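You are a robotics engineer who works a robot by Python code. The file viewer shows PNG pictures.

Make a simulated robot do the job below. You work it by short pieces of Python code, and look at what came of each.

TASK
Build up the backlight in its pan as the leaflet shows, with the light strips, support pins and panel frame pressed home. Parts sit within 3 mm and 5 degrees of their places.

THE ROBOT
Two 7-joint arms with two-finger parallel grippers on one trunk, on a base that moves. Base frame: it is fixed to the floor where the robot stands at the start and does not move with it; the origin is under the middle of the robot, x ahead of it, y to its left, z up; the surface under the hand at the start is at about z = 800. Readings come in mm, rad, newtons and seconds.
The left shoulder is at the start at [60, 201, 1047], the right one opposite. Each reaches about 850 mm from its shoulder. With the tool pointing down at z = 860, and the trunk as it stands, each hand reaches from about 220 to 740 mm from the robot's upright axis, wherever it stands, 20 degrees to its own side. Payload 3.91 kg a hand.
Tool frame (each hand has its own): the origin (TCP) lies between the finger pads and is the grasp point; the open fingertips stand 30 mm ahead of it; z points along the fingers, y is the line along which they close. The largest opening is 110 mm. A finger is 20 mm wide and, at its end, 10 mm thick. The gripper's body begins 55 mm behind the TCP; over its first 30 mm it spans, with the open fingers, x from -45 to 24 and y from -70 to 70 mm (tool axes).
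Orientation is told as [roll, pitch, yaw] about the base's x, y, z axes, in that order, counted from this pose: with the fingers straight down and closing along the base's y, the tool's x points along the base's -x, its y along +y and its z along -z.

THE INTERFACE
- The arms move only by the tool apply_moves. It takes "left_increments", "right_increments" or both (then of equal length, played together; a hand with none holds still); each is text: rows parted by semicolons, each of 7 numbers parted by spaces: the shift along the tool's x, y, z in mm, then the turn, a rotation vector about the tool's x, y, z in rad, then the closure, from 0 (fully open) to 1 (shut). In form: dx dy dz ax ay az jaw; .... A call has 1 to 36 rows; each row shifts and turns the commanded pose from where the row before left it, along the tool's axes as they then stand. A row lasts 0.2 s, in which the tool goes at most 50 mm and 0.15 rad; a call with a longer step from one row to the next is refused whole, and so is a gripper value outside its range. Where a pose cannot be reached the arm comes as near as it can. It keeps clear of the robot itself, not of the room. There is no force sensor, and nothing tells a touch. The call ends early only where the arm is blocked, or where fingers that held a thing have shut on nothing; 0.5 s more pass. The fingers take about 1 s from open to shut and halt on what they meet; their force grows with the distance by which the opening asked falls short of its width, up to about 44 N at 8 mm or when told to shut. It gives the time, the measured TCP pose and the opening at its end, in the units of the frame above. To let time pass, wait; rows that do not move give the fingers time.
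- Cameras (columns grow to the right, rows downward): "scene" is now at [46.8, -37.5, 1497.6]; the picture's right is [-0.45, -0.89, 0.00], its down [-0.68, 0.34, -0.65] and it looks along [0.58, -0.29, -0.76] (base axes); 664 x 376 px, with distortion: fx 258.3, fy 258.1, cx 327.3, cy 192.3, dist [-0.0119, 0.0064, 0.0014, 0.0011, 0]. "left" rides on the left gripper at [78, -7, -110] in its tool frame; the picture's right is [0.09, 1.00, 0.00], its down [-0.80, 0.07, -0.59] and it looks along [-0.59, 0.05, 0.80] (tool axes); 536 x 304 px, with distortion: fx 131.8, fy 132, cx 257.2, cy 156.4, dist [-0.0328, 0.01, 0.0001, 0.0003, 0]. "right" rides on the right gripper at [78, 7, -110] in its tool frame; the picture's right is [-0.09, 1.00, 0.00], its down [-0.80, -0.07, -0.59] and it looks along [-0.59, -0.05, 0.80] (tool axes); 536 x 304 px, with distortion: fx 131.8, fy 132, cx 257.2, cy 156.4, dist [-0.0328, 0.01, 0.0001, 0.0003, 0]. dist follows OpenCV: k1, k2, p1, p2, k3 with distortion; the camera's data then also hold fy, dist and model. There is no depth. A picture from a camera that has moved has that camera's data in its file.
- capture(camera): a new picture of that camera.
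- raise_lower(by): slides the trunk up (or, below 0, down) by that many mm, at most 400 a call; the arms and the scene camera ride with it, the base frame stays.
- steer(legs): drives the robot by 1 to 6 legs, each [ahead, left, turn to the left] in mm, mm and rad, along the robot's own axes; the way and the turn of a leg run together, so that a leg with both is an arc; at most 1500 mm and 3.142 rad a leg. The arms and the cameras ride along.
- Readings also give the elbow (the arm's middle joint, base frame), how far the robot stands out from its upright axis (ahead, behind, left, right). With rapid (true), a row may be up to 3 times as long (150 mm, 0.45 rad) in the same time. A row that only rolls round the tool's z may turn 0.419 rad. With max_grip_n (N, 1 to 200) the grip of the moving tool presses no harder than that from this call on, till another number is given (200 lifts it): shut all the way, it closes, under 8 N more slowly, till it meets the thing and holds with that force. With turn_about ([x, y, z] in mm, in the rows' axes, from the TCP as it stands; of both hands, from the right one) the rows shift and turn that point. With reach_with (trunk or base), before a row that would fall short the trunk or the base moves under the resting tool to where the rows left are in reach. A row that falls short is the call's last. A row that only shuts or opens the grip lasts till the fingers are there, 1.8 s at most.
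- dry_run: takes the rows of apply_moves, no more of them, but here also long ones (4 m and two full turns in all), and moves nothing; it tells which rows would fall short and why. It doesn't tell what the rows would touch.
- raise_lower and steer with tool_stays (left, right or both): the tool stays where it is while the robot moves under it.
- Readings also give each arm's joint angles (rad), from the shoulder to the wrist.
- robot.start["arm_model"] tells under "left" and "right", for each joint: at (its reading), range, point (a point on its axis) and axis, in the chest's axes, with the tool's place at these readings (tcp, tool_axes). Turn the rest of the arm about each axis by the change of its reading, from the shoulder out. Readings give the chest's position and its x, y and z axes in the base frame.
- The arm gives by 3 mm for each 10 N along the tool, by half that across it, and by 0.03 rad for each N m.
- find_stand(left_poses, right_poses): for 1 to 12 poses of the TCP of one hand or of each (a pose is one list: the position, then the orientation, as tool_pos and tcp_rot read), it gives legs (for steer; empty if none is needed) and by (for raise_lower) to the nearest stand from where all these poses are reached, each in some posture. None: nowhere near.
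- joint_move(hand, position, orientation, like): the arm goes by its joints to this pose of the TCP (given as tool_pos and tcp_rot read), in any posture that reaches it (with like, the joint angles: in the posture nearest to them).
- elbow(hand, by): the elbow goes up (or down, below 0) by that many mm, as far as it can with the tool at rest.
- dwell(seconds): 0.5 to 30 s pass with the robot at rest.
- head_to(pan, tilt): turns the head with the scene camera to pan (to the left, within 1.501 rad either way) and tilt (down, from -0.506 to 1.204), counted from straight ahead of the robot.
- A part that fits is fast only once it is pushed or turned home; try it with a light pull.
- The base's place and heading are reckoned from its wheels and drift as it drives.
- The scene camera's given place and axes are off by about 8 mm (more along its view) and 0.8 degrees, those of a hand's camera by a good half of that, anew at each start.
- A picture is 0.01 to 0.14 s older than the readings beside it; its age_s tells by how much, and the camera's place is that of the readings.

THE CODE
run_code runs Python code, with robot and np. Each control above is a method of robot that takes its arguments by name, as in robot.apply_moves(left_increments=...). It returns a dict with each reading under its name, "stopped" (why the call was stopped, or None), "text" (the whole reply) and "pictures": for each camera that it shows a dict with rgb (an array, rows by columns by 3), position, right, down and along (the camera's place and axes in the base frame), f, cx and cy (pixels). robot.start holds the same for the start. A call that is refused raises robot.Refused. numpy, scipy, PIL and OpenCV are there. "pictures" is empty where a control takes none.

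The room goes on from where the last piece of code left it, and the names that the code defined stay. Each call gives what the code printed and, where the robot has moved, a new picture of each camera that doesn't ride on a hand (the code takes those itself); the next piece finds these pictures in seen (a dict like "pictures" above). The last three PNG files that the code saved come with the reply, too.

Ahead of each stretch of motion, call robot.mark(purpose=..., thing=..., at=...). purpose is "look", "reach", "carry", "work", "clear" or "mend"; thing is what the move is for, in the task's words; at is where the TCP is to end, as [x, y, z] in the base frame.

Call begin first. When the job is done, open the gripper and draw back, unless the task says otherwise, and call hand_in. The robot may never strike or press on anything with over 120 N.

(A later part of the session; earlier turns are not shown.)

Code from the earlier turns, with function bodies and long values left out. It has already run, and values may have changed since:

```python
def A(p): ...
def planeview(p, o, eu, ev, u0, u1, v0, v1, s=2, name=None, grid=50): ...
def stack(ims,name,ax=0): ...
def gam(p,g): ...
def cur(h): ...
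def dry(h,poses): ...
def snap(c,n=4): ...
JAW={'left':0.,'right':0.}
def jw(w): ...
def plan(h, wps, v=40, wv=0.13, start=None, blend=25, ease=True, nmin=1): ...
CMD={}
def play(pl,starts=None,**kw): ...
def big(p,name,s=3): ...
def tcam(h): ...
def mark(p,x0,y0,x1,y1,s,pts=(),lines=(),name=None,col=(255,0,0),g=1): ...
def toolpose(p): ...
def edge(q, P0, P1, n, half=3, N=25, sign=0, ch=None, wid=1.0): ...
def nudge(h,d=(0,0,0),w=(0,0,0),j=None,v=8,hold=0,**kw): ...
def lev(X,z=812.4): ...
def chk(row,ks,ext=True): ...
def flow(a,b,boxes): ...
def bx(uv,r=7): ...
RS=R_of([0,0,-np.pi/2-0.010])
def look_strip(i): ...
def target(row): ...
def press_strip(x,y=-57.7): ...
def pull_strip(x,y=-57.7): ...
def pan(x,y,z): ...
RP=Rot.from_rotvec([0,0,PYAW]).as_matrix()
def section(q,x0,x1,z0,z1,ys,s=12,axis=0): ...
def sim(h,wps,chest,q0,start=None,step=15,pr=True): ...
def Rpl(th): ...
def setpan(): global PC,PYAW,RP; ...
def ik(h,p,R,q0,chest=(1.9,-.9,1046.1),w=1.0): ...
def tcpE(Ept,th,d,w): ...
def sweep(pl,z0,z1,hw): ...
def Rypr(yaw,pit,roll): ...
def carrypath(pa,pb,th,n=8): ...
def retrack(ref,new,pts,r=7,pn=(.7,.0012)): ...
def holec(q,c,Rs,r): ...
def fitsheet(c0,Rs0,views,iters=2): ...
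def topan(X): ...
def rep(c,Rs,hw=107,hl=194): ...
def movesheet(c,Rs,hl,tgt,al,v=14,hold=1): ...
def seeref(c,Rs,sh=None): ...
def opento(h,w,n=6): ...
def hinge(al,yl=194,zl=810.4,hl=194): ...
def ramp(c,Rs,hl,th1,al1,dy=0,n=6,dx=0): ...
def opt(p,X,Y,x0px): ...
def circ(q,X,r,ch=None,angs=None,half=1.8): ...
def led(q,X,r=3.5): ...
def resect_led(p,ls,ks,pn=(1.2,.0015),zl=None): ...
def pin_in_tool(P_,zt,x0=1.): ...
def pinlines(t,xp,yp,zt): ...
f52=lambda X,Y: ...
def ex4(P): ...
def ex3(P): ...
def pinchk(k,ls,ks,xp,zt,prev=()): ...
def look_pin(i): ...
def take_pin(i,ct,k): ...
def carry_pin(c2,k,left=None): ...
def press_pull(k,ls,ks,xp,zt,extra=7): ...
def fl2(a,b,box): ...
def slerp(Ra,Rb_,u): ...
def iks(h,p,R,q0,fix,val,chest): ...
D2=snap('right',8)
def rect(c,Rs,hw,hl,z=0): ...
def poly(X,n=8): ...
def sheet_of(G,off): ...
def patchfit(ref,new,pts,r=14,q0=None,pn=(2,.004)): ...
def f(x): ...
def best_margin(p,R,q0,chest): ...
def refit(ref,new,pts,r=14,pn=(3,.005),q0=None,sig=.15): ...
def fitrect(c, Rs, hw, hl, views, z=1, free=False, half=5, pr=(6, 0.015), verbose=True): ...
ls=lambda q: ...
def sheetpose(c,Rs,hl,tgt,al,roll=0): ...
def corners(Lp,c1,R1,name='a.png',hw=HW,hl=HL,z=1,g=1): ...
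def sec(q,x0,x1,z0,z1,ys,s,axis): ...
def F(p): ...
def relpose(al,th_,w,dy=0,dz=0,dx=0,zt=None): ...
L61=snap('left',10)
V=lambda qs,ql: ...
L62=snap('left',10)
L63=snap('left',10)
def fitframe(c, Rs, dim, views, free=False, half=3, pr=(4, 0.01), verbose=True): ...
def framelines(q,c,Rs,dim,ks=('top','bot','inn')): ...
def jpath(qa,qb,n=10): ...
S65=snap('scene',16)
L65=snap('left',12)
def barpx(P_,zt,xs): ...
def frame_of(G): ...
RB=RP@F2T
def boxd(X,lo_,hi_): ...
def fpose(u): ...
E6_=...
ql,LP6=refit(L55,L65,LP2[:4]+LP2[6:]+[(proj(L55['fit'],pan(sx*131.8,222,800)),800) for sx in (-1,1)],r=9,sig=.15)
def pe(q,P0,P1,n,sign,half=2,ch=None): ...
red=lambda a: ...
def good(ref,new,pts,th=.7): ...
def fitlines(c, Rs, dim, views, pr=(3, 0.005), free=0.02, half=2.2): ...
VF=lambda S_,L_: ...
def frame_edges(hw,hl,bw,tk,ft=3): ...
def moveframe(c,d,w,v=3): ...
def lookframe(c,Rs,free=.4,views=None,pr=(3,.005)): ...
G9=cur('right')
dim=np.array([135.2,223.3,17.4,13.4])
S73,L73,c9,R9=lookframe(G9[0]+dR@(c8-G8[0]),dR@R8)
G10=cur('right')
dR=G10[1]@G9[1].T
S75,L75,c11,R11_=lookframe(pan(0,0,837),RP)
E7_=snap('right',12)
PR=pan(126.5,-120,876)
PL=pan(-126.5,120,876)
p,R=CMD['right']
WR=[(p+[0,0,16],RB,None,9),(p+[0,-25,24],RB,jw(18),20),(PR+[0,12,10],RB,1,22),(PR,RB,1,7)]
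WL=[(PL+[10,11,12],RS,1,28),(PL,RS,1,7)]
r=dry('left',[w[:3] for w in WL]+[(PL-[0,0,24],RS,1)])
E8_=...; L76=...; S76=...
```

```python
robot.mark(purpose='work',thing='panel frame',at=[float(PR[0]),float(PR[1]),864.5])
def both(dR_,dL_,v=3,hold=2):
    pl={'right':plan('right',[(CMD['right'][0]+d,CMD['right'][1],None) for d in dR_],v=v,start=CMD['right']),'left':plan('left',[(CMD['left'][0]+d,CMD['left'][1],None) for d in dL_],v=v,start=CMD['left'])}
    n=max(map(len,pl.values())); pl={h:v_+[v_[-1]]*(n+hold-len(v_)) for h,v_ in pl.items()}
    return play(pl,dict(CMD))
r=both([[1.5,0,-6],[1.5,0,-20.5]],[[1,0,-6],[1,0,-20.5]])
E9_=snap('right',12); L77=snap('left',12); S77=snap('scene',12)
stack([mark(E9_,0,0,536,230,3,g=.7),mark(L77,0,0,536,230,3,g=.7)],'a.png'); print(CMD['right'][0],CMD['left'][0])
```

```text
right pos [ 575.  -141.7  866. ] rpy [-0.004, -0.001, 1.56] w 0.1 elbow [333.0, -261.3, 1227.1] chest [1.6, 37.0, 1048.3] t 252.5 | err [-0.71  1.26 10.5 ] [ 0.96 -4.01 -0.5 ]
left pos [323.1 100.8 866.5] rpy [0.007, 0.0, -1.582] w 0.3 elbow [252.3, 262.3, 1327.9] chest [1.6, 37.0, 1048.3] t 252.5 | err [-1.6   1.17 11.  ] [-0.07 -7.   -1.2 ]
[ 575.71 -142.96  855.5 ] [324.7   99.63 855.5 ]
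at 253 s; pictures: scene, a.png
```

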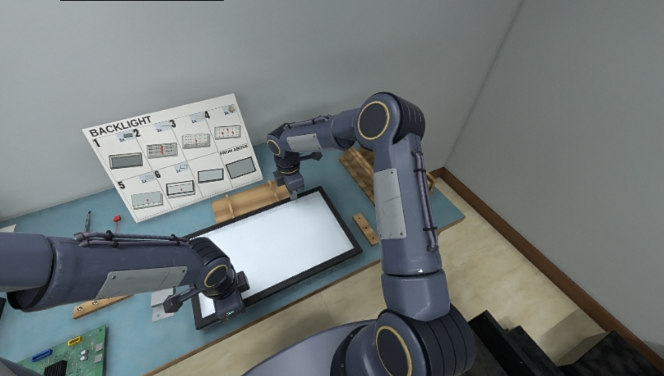

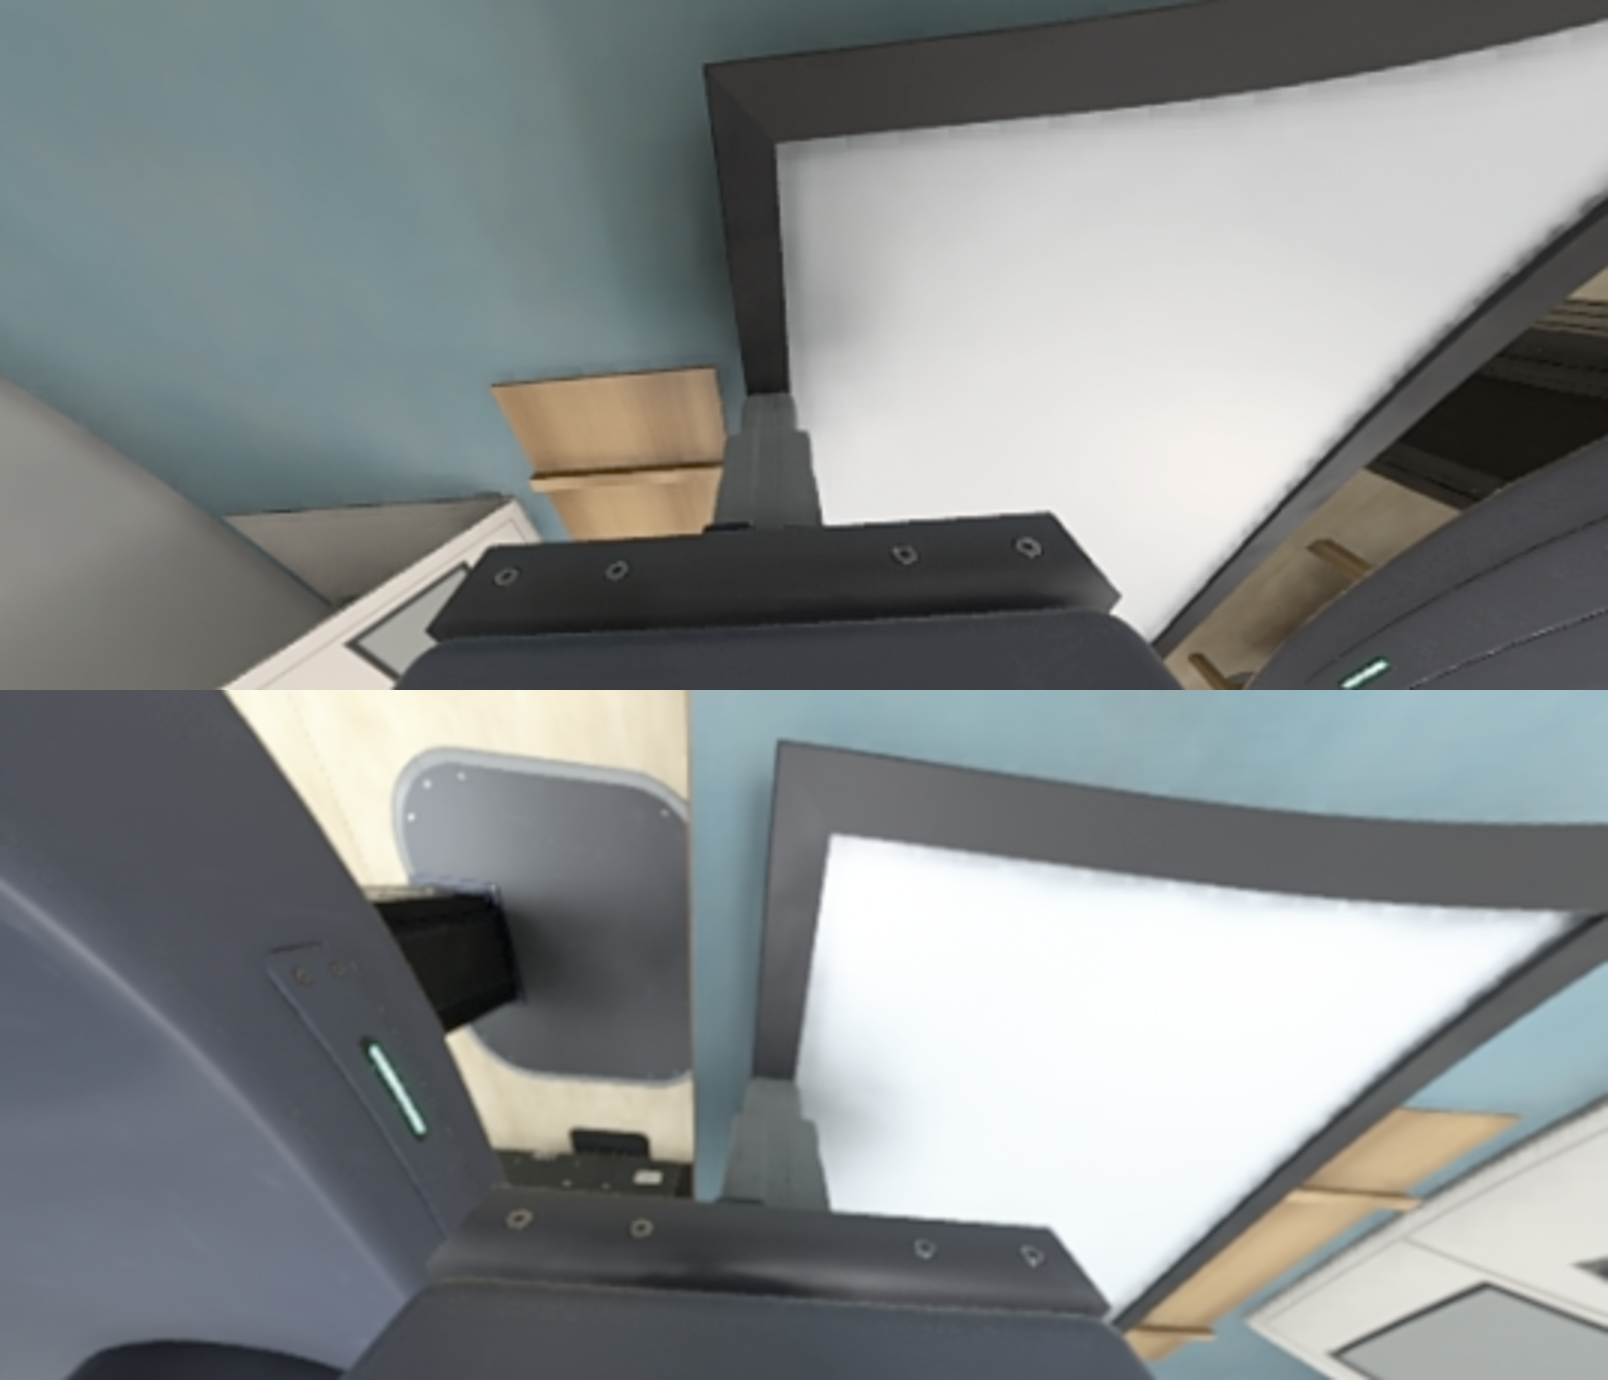

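```python
VS=lambda S_:[(F(S_),[('F','top',-30,200,1),('F','inb',-30,180,-1),('R','top',-110,110,1),('R','inb',-100,100,-1),('N','inn',-190,50,-1),('N','bot',-190,50,1)],.5,.45)]
SP7=[(np.array(u,float),z) for u,z in (((215,203),806),((224,96),1000),((466,217),800),((84,128),1000),((73,343),812),((104,329),806),((366,229),811),((372,240),811),((360,217),811),((131,220),802),((160,317),802))]
def zfit(S_,z0):
    out=[]
    for k,kind,u0,u1,sg in VS(S_)[0][1]:
        n=np.array({'N':[-1,0,0],'F':[1,0,0],'L':[0,1,0],'R':[0,-1,0]}[k],float); e=np.array([abs(n[1]),abs(n[0]),0]); a,b,z=frame_edges(*dim)[kind]; m=n*[a,b,0]+[0,0,z+z0]
        E=topan(edge(F(S_),pan(*(m+e*u0)),pan(*(m+e*u1)),RP@n,half=5,N=10,sign=sg,wid=5))+sg*.45*n; o=topan(S_['fit']['position']); d=E-o
        zz=o[2]+d[:,2]*((m-o)@n)/(d@n)-z; out.append('%s%s %.1f %.1f'%(k,kind,zz[:5].mean(),zz[5:].mean()))
    print(out)
for S_ in (S75,S76,S77):
    pts=good(S65,S_,SP7,.6); retrack(S65,S_,pts); print(len(pts)); zfit(S_,837)
q=A(D2); q['rgb']=gam(D2,.5)['rgb']
im1=planeview(q,[0,0,831.5],[1,0,0],[0,-1,0],335,395,538,558,16,grid=5)
im2=mark(L77,430,60,536,150,9,g=.8); im3=mark(L76,430,60,536,150,9,g=.8)
stack([im1,stack([im3,im2],'a.png',1)],'a.png')
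```

```text
retrack [-0.64 -0.15  0.81 -0.34  0.56  0.1 ] 1.6
6
['Ftop 836.6 838.1', 'Finb 838.7 838.5', 'Rtop 836.3 839.2', 'Rinb 839.4 839.4', 'Ninn 839.1 838.7', 'Nbot 838.1 837.9']
retrack [-0.24 -0.88  0.62 -0.45  0.06 -0.3 ] 1.5
9
['Ftop 838.3 838.2', 'Finb 839.1 837.0', 'Rtop 838.4 837.9', 'Rinb 838.4 838.5', 'Ninn 840.1 839.7', 'Nbot 839.4 838.7']
retrack [ 0.22  0.17 -0.83 -0.43  1.22 -0.37] 0.7
4
['Ftop 835.5 835.0', 'Finb 836.4 836.1', 'Rtop 837.6 836.6', 'Rinb 837.8 837.4', 'Ninn 838.7 838.1', 'Nbot 837.9 837.7']
at 253 s; pictures: a.png
```

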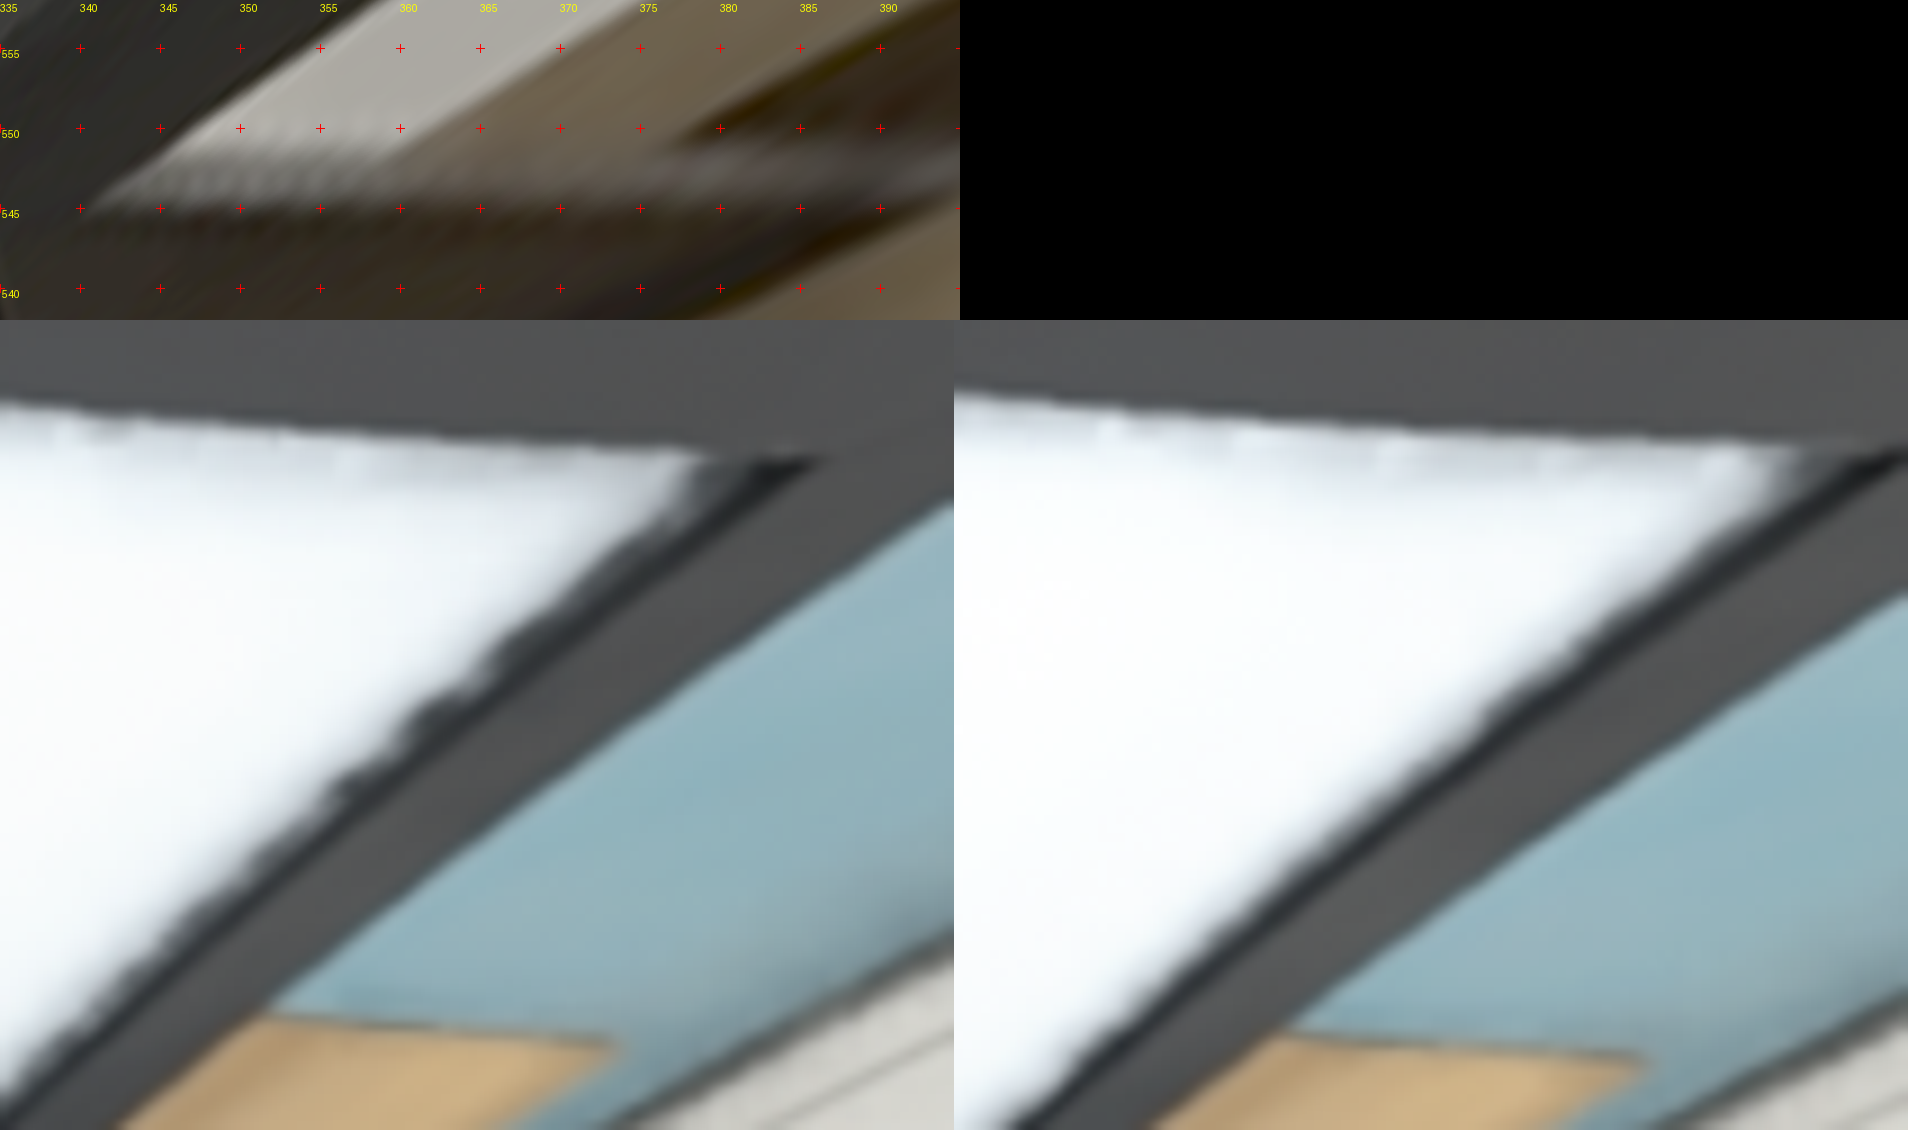

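```python
print(flow(S76,S77,[bx(u,7) for u,z in SP7]).T)
SP8=[(np.array(u,float),z) for u,z in (((215,203),806),((224,96),1000),((466,217),800),((84,128),1000),((73,343),812),((104,329),806),((366,229),811),((372,240),811),((360,217),811),((131,220),802),((160,317),802))]
pts=good(S65,S76,SP8,.6); retrack(S65,S76,pts); retrack(S76,S77,pts); zfit(S76,837); zfit(S77,837)
def relcam(a,b,pts,r=10):
    a['fit']=A(a); a['fit'].pop('fit',None); q,_=refit(a,b,pts,r=r,sig=.1,pn=(1.5,.003)); print('cam move',q['position']-a['fit']['position'],'readings',A(b)['position']-A(a)['position']); return q
RPt=[(np.array(u,float)/3,z) for u,z in (((497,377),806),((712,360),806),((535,470),812),((513,490),802),((235,510),800),((360,627),840),((1300,545),400))][:6]
LPt=[(np.array([u[0],u[1]-690.])/3,z) for u,z in (((1492,1110),806),((1430,1195),812),((1238,1296),802),((1468,1273),840),((1318,1345),820))]
relcam(E8_,E9_,RPt); relcam(L76,L77,LPt)
VR=lambda P_:[(F(P_),[('F','top',-215,-150,1),('F','inn',-200,-150,-1),('R','top',30,125,1),('R','inb',-90,110,-1),('N','top',-170,-20,1)],.15,.1)]
VL=lambda P_:[(F(P_),[('N','top',150,215,1),('N','inn',150,200,-1),('L','top',-125,80,1),('L','inb',-110,90,-1),('F','top',100,185,1)],.15,.1)]
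for P_,V_ in ((E8_,VR),(E9_,VR),(L76,VL),(L77,VL)): fitlines(pan(0,0,837),RP,dim,V_(P_),pr=(3,.004),free=.05)
```

```text
[[ 0.41  2.47 -0.85  1.17  0.74  0.86 -0.44 -0.52 -0.46  0.59  3.33]
 [-0.05 -0.04 -0.37  0.36 -1.15 -1.23 -0.36 -0.45 -0.38 -0.12 -0.17]]
retrack [-0.24 -0.88  0.62 -0.45  0.06 -0.3 ] 1.5
retrack [ 1.38  2.29 -3.71  2.07 -0.6   0.34] 18.4
['Ftop 838.3 838.2', 'Finb 839.1 837.0', 'Rtop 838.4 837.9', 'Rinb 838.4 838.5', 'Ninn 840.1 839.7', 'Nbot 839.4 838.7']
['Ftop 836.7 836.2', 'Finb 837.4 837.2', 'Rtop 836.9 836.1', 'Rinb 836.9 836.6', 'Ninn 838.5 837.5', 'Nbot 837.5 837.0']
refit [ 0.53 -1.18  1.04  0.21  0.    1.  ] [  0.7  -0.2   0.2   0.1  -0.3  -0.5  -1.2   0.5  -0.    0.3  15.3 -20. ]
cam move [ 0.76 -1.37 -9.33] readings [ 1.31 -1.09 -7.79]
refit [ 0.6   1.33 -0.29 14.28 -1.51  2.02] [-22.5   0.6   9.7  -7.3 -32.   25.1   0.2  -0.   -0.5  -0.3]
cam move [ 0.24 -1.07 -8.6 ] readings [-0.41 -0.19 -9.58]
dim [135.2  223.3   17.39  13.4 ] 0Ftop:0.0 0Finn:-0.0 0Rtop:-0.1 0Rinb:0.0 0Ntop:-0.1
LN [-134.23  223.76  834.48] LF [136.17 223.32 834.16] RN [-134.96 -222.84  836.16] RF [ 135.44 -223.28  835.84] zxy [-1.63 -3.75  1.18]
centre [  0.61   0.24 835.16]
dim [135.2  223.3   17.39  13.4 ] 0Ftop:-0.0 0Finn:0.0 0Rtop:0.0 0Rinb:0.0 0Ntop:-0.1
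LN [-135.41  223.    834.04] LF [134.99 223.06 833.58] RN [-135.31 -223.6   835.52] RF [ 135.09 -223.54  835.06] zxy [ 0.23 -3.32  1.71]
centre [ -0.16  -0.27 834.55]
dim [135.2  223.3   17.38  13.4 ] 0Ntop:0.2 0Ninn:-0.2 0Ltop:-0.1 0Linb:0.1 0Ftop:0.0
LN [-133.81  223.73  838.02] LF [136.59 223.61 838.24] RN [-134.02 -222.87  837.53] RF [ 136.38 -222.99  837.75] zxy [-0.46  1.1  -0.82]
centre [  1.28   0.37 837.88]
dim [135.2  223.3   17.38  13.4 ] 0Ntop:0.1 0Ninn:-0.1 0Ltop:-0.1 0Linb:0.1 0Ftop:-0.0
LN [-134.    224.19  839.16] LF [136.4  223.79 839.32] RN [-134.65 -222.39  834.47] RF [ 135.75 -222.78  834.63] zxy [-1.45 10.49 -0.59]
centre [  0.88   0.7  836.9 ]
at 253 s; pictures: none, as the robot has not moved
```

```python
for P_ in (L61,L62,L63,L76,L77): print('L',toolpose(P_)[0],P_['st']['left_tool_pos'])
for P_ in (E6_,E7_,E8_,E9_): print('R',toolpose(P_)[0],P_['st']['right_tool_pos'])
r=both([[0,0,-3]],[[0,0,-3]],v=1.5)
E10_=snap('right',12); L78=snap('left',12); S78=snap('scene',12)
print(toolpose(E10_)[0],toolpose(L78)[0])
print(flow(E9_,E10_,[bx(np.array(u)/3,7) for u in ((492,385),(715,368),(533,483),(513,499),(228,517),(706,65),(776,143))]).T)
print(flow(L77,L78,[bx(np.array([u[0],u[1]-690])/3,7) for u in ((1518,1116),(1415,1205),(1245,1322),(1212,1328),(780,741),(831,835))]).T)
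pts2=[SP8[i] for i in (0,2,3,4,5,6,7,8,9)]
retrack(S76,S77,pts2); retrack(S76,S78,pts2); zfit(S77,837); zfit(S78,837)
```

```text
L [450.94 182.72 865.43] [449.9, 183.7, 863.1]
L [451.07 182.37 864.96] [450.0, 183.3, 862.7]
L [450.2  183.18 863.45] [449.4, 183.8, 863.3]
L [323.54 100.55 878.13] [322.9, 100.3, 877.9]
L [324.2   99.83 868.97] [323.1, 100.8, 866.5]
R [577.92 -24.65 877.37] [578.5, -23.2, 877.0]
R [578.26 -23.32 861.19] [577.2, -22.0, 863.4]
R [ 573.02 -143.95  874.9 ] [574.0, -142.8, 876.5]
R [ 575.11 -144.63  867.45] [575.0, -141.7, 866.0]
right pos [ 574.9 -141.7  866. ] rpy [-0.007, 0.003, 1.561] w 0.1 elbow [333.0, -261.3, 1227.1] chest [1.3, 37.3, 1048.2] t 253.6 | err [-0.81  1.26 13.5 ] [-3.07 -6.97  0.52]
left pos [323.1 100.7 866.5] rpy [0.007, 0.002, -1.582] w 0.3 elbow [251.2, 261.2, 1332.6] chest [1.3, 37.3, 1048.2] t 253.6 | err [-1.6   1.07 14.  ] [ 1.93 -7.02 -1.21]
[ 574.39 -143.45  866.29] [322.93  99.53 867.81]
[[ 0.25  0.15  0.27  0.28  0.92  0.05 -0.01]
 [-0.1   0.01 -0.22 -0.18 -0.48  0.    0.02]]
[[-0.11  0.12  0.41  0.16 -0.01 -0.07]
 [ 0.08  0.22  0.4   0.29  0.11  0.05]]
retrack [ 1.19  2.96 -3.9   2.97 -0.34  0.52] 2.1
retrack [ 1.3   3.45 -4.01  3.36 -0.56  0.41] 2.9
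['Ftop 836.8 836.4', 'Finb 837.6 837.3', 'Rtop 836.9 836.3', 'Rinb 836.9 836.8', 'Ninn 838.4 837.5', 'Nbot 837.4 837.0']
['Ftop 836.9 836.4', 'Finb 837.6 837.3', 'Rtop 837.1 836.5', 'Rinb 837.1 837.1', 'Ninn 838.4 837.4', 'Nbot 837.6 837.1']
at 254 s; pictures: scene
```

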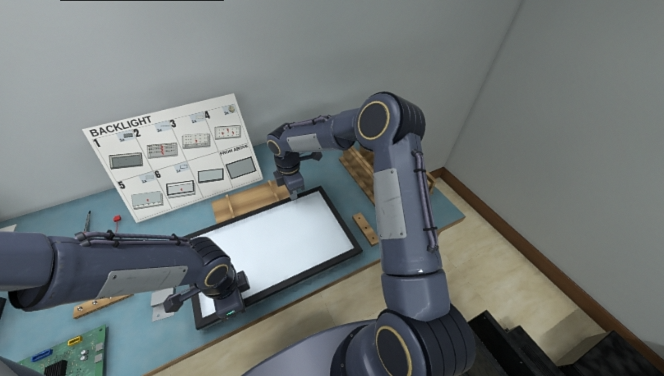

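```python
robot.mark(purpose='reach',thing='panel frame',at=[575,-142,863.3])
p,R=CMD['right']; pl0=CMD['left'][0]; xy=np.array([575.3,-142.9])
WR=[(np.r_[xy,870.5],RB,1,5),(np.r_[xy,871.5],RB,jw(26),.35),(np.r_[xy,863.3],RB,jw(26),2.5)]
WL=[(np.r_[pl0[:2],872],RS,1,5),(np.r_[pl0[:2]+[2,6],895],RS,.9,16),(np.array([350,190,975.]),RS,.45,22)]
pl={'right':plan('right',WR,start=CMD['right']),'left':plan('left',WL,start=CMD['left'])}
n=max(map(len,pl.values())); pl={h:v+[v[-1]]*(n+1-len(v)) for h,v in pl.items()}
play(pl,dict(CMD))
E11_=snap('right',12); L79=snap('left',12); S79=snap('scene',12)
retrack(S65,S79,good(S65,S79,SP8,.5)); zfit(S79,837)
t=A(tcam('right')); t['rgb']=gam(E11_,.6)['rgb']; zt=28
e1=edge(t,[35,-8.7,zt],[80,-8.7,zt],[0,-1,0],half=4,N=5,sign=1); e2=edge(t,[35,8.7,zt],[80,8.7,zt],[0,1,0],half=4,N=5,sign=1); print(e1[:,1],e2[:,1])
stack([mark(E11_,0,0,536,230,3,g=.7),mark(L79,0,0,536,230,3,g=.7)],'a.png')
for P_ in (E10_,E11_):
    P_['fit']=A(P_); P_['fit'].pop('fit',None); c_,R_f=fitlines(pan(0,0,835),RP,dim,VR(P_),pr=(3,.004),free=.05); pt,Rt_=toolpose(P_); print('tool in frame',R_f.T@(pt-c_))
```

```text
right pos [ 573.2 -143.4  862.4] rpy [0.002, 0.002, 1.559] w 26.1 elbow [329.6, -260.1, 1228.8] chest [5.0, 36.3, 1046.9] t 257.1 | err [-2.1 -0.5 -0.9] [-1.98  2.02 -1.5 ]
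left pos [348.3 189.  972.8] rpy [0.005, 0.003, -1.582] w 59.8 elbow [141.0, 341.8, 1361.2] chest [5.0, 36.3, 1046.9] t 257.1 | err [-1.7 -1.  -2.2] [ 2.95 -5.03 -1.21]
retrack [-0.45 -0.66  0.42 -0.16  0.1  -0.25] 1.6
['Ftop 837.2 836.6', 'Finb 837.7 837.4', 'Rtop 837.7 837.2', 'Rinb 837.8 837.9', 'Ninn 838.5 838.0', 'Nbot 837.5 837.2']
[-8.54 -8.51 -8.45 -8.28 -8.17] [8.85 8.79 8.95 9.04 9.05]
dim [135.2  223.3   17.39  13.4 ] 0Ftop:0.0 0Finn:-0.0 0Rtop:-0.0 0Rinb:0.0 0Ntop:-0.2
LN [-135.43  224.35  832.94] LF [134.97 224.41 832.46] RN [-135.33 -222.23  836.05] RF [ 135.07 -222.17  835.56] zxy [ 0.23 -6.96  1.8 ]
centre [ -0.18   1.09 834.25]
tool in frame [ 126.77 -121.83   31.42]
dim [135.2  223.3   17.39  13.4 ] 0Ftop:0.0 0Finn:-0.0 0Rtop:-0.1 0Rinb:0.0 0Ntop:-0.0
LN [-134.18  225.5   834.4 ] LF [136.22 225.02 833.93] RN [-134.96 -221.1   836.47] RF [ 135.44 -221.57  836.  ] zxy [-1.75 -4.64  1.74]
centre [  0.63   1.96 835.2 ]
tool in frame [ 126.9  -122.1    27.92]
at 257 s; pictures: scene, a.png
```

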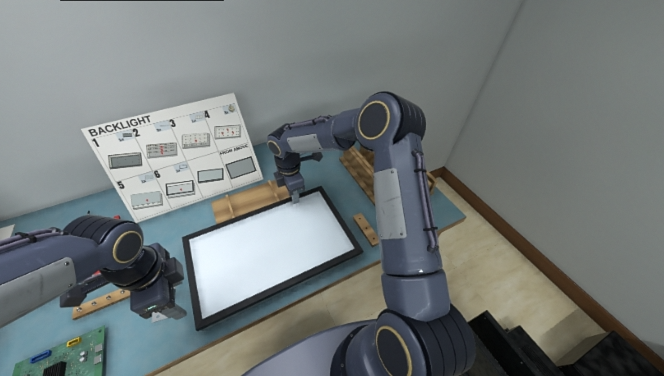

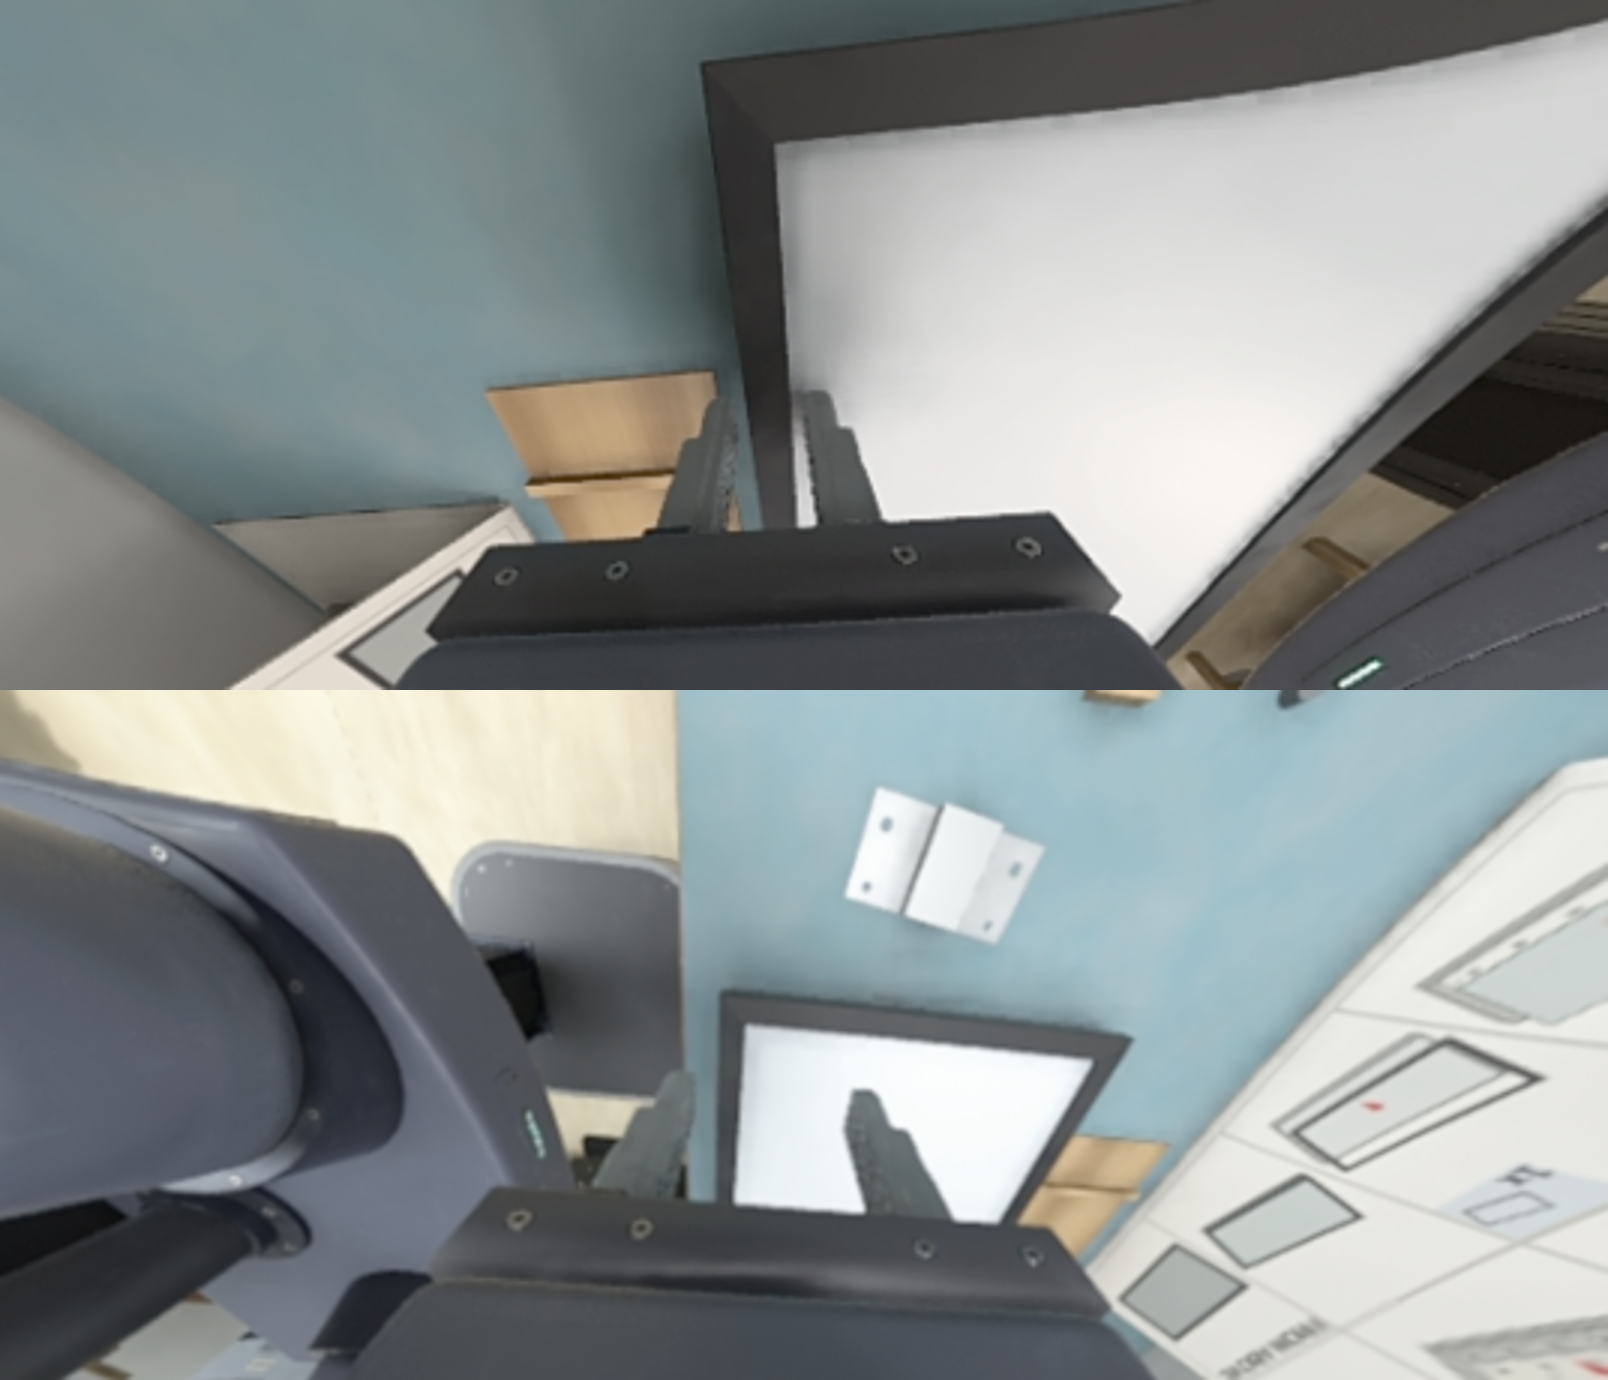

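```python
robot.mark(purpose='work',thing='panel frame',at=[575,-142,865])
p,R=CMD['right']
play({'right':[(p,R,jw(19)),(p,R,jw(13))]+[(p,R,jw(13))]*3},{'right':CMD['right']},max_grip_n=8)
E12_=snap('right',12); S80=snap('scene',12); L80=snap('left',12)
r=nudge('right',[0,0,2.0],v=1,hold=1)
if r['stopped']: CMD['right']=cur('right')
E13_=snap('right',12); S81=snap('scene',12); L81=snap('left',12)
BX=[bx(np.array(u)/3,7) for u in ((488,390),(713,372),(528,488),(507,505),(216,523),(703,63),(776,143))]
print(flow(E11_,E12_,BX).T); print(flow(E12_,E13_,BX).T)
for S_ in (S80,S81): retrack(S79,S_,good(S79,S_,SP8,.5)); zfit(S_,837)
print(flow(L80,L81,[bx(np.array([u[0],u[1]-690])/3,7) for u in ((886,824),(987,925),(1168,1142),(724,993),(745,1024),(1130,1040),(1090,1060))]).T)
for P_ in (E12_,E13_):
    P_['fit']=A(P_); P_['fit'].pop('fit',None); c_,R_f=fitlines(pan(0,0,835),RP,dim,VR(P_),pr=(3,.004),free=.05); pt,Rt_=toolpose(P_); print('tool in frame',R_f.T@(pt-c_))
```

```text
right pos [ 574.6 -143.5  862.2] rpy [0.005, 0.001, 1.559] w 17.4 elbow [330.9, -257.5, 1227.8] chest [4.9, 36.2, 1046.9] t 258.7 | err [-0.7 -0.6 -1.1] [-0.94  5.01 -1.5 ]
right pos [ 574.7 -143.5  862.2] rpy [0.008, 0.001, 1.561] w 17.4 elbow [332.6, -259.6, 1227.1] chest [5.1, 36.2, 1046.8] t 259.6 | err [-0.6 -0.6 -3.1] [-0.92  8.01  0.5 ]
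[[-0.02  0.14  0.07 -0.06 -0.7   0.38  0.34]
 [ 0.57  0.59  0.52  0.59  0.63  1.13  0.97]]
[[-0.11  0.06 -0.17 -0.17 -0.89  0.09  0.03]
 [ 0.07 -0.02  0.13  0.13  0.18 -0.02  0.08]]
retrack [ 0.05 -0.27 -0.11 -0.35  0.18  0.06] 3.0
['Ftop 837.1 836.5', 'Finb 837.7 837.4', 'Rtop 837.6 836.9', 'Rinb 837.7 838.0', 'Ninn 838.4 837.9', 'Nbot 837.5 837.2']
retrack [-0.18 -0.31  0.13 -0.45  0.28  0.03] 2.7
['Ftop 837.1 836.6', 'Finb 837.8 837.4', 'Rtop 837.7 837.2', 'Rinb 837.8 837.9', 'Ninn 838.4 838.0', 'Nbot 837.4 837.1']
[[-0.03 -0.    0.03 -0.04  0.02 -0.05 -0.01]
 [ 0.09  0.06  0.01  0.04  0.02  0.08  0.1 ]]
dim [135.2  223.3   17.39  13.4 ] 0Ftop:0.1 0Finn:-0.1 0Rtop:-0.1 0Rinb:0.0 0Ntop:-0.1
LN [-135.66  224.75  833.79] LF [134.74 224.93 833.56] RN [-135.36 -221.84  837.09] RF [ 135.04 -221.66  836.85] zxy [ 0.66 -7.39  0.87]
centre [ -0.31   1.54 835.32]
tool in frame [ 127.17 -122.81   27.52]
dim [135.2 223.3  17.4  13.4] 0Ftop:0.1 0Finn:-0.1 0Rtop:-0.1 0Rinb:0.0 0Ntop:-0.0
LN [-134.41  225.69  833.53] LF [135.99 225.25 833.65] RN [-135.13 -220.91  835.46] RF [ 135.27 -221.34  835.57] zxy [-1.6  -4.3  -0.42]
centre [  0.43   2.17 834.55]
tool in frame [ 127.31 -122.72   27.42]
at 260 s; pictures: scene
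```

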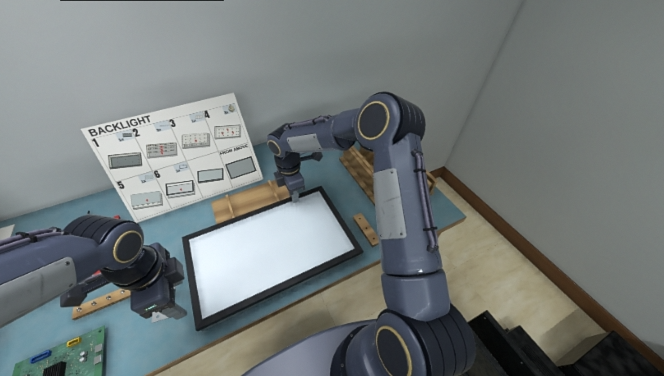

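```python
robot.mark(purpose='clear',thing='panel frame',at=[520,-260,975])
p,R=CMD['right']
pl=[(p-[0,0,1],R,jw(22)),(p-[0,0,1],R,jw(28)),(p,R,jw(32))]
JAW['right']=jw(32)
pl+=plan('right',[(p+[0,0,22],RB,jw(45),12),(np.array([520,-260,975.]),RB,jw(62),32)],start=(p,R))
play({'right':pl},{'right':CMD['right']},max_grip_n=40)
E14_=snap('right',12); L82=snap('left',12); S82=snap('scene',16)
retrack(S79,S82,good(S79,S82,SP8,.5)); zfit(S82,837)
stack([mark(E14_,0,0,536,230,3,g=.7),mark(L82,0,0,536,230,3,g=.7)],'a.png'); mark(S82,40,80,480,376,4,name='b.png')
ql,_=refit(L65,L82,LP6[:4]+[(np.array([379,203.]),850)][:0],r=9,sig=.15)
c_,R_f=fitlines(pan(0,0,836),RP,dim,[(F(S82),[('F','top',-100,200,1),('F','inb',-100,190,-1),('L','top',-110,110,1),('L','inb',-105,105,-1),('N','inn',-100,190,-1),('N','bot',-100,190,1)],.5,.45),(F(L82),[('L','inn',-105,105,-1),('N','top',130,210,1),('N','inb',130,200,-1),('F','top',130,210,1)],.3,.2)],pr=(3,.003))
```

```text
right pos [ 518.  -258.9  976.4] rpy [0.0, -0.002, 1.563] w 60.3 elbow [232.7, -315.5, 1298.8] chest [4.6, 36.0, 1046.9] t 262.4 | err [-2.   1.1  1.4] [ 2.   -0.02  2.5 ]
retrack [-0.08  0.31 -0.59  0.33  0.62 -0.04] 3.5
['Ftop 837.0 836.4', 'Finb 837.6 837.4', 'Rtop 837.6 837.0', 'Rinb 837.5 838.1', 'Ninn 838.2 837.7', 'Nbot 837.6 837.1']
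refit [-0.95 -1.07  1.03 -0.63  0.68 -2.03] [-0.2  0.5  0.1 -0.6 -0.3 -0.2  0.5  0.2]
dim [135.2  223.3   17.39  13.4 ] 0Ftop:0.1 0Finb:0.4 0Ltop:-0.0 0Linb:-0.2 0Ninn:-0.1 0Nbot:0.1 1Linn:0.0 1Ntop:-0.1 1Ninb:0.3 1Ftop:-0.8
LN [-135.23  223.52  836.05] LF [135.17 223.8  835.8 ] RN [-134.77 -223.07  838.18] RF [ 135.63 -222.8   837.93] zxy [ 1.02 -4.78  0.91]
centre [  0.2    0.36 836.99]
at 262 s; pictures: scene, a.png, b.png
```

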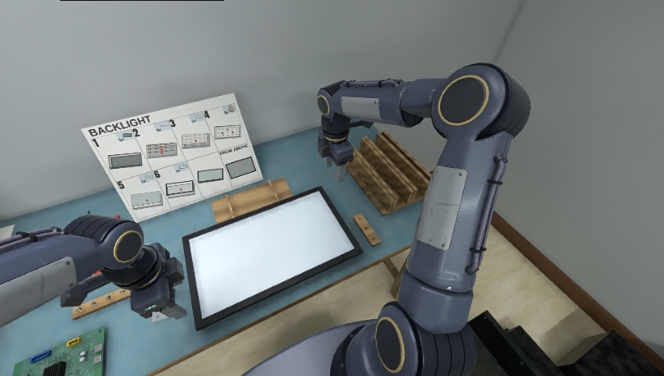

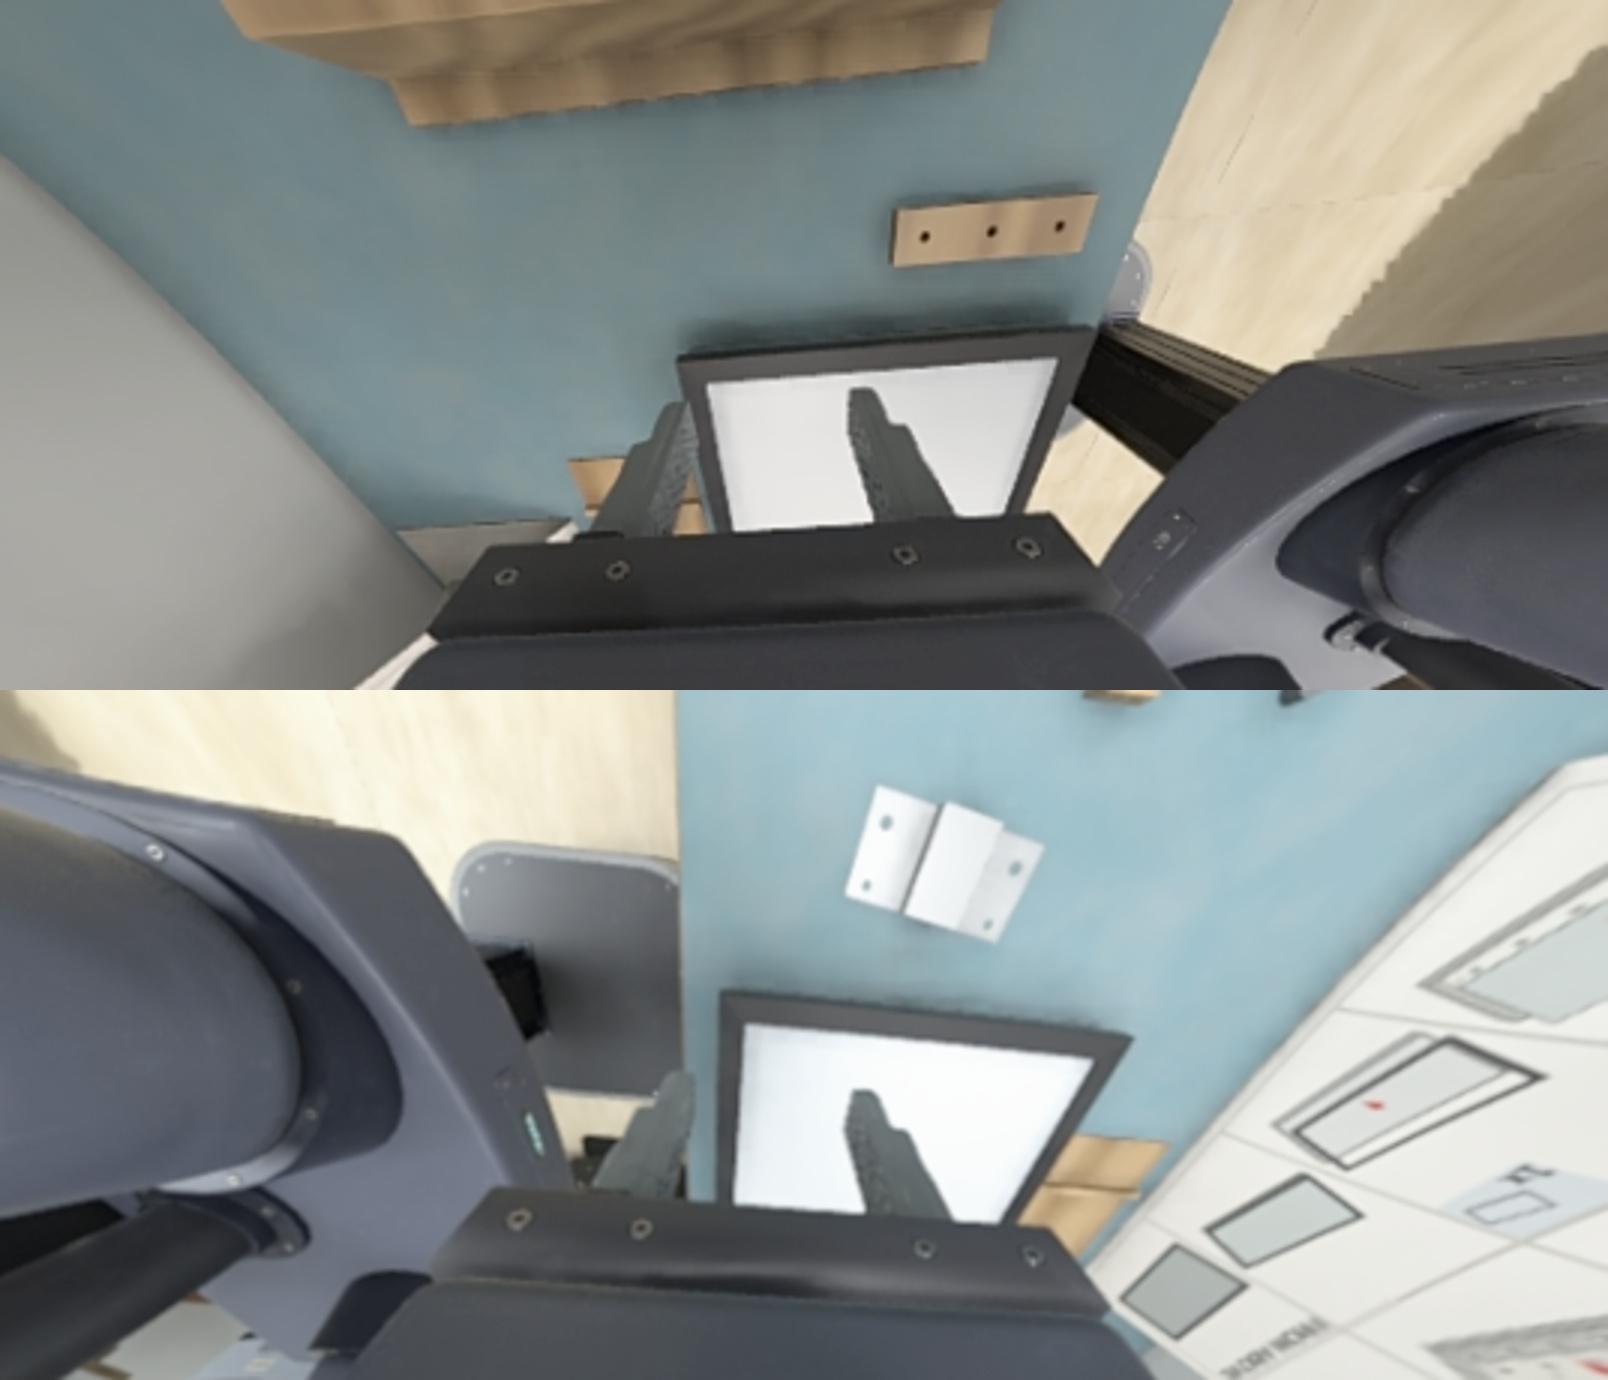

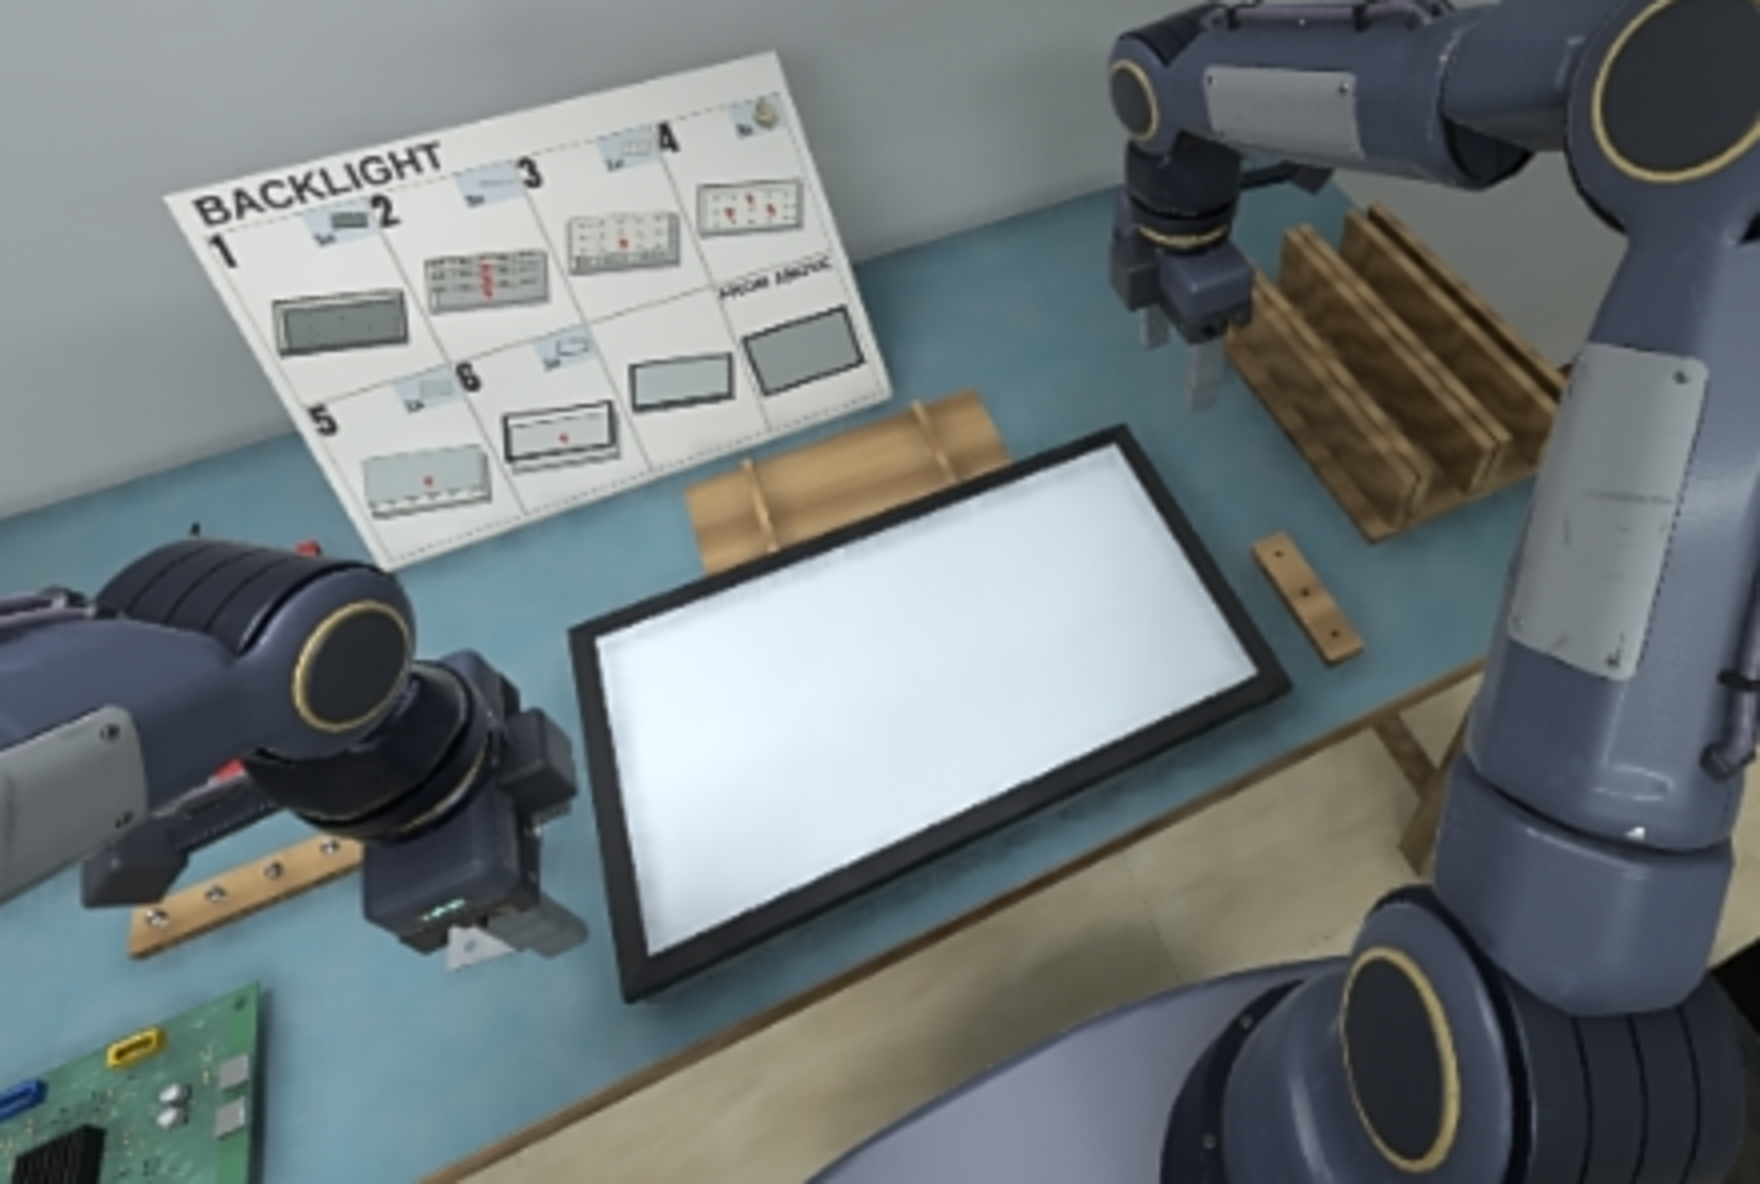

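Request:
hand_in()

```text
Handed in.
```

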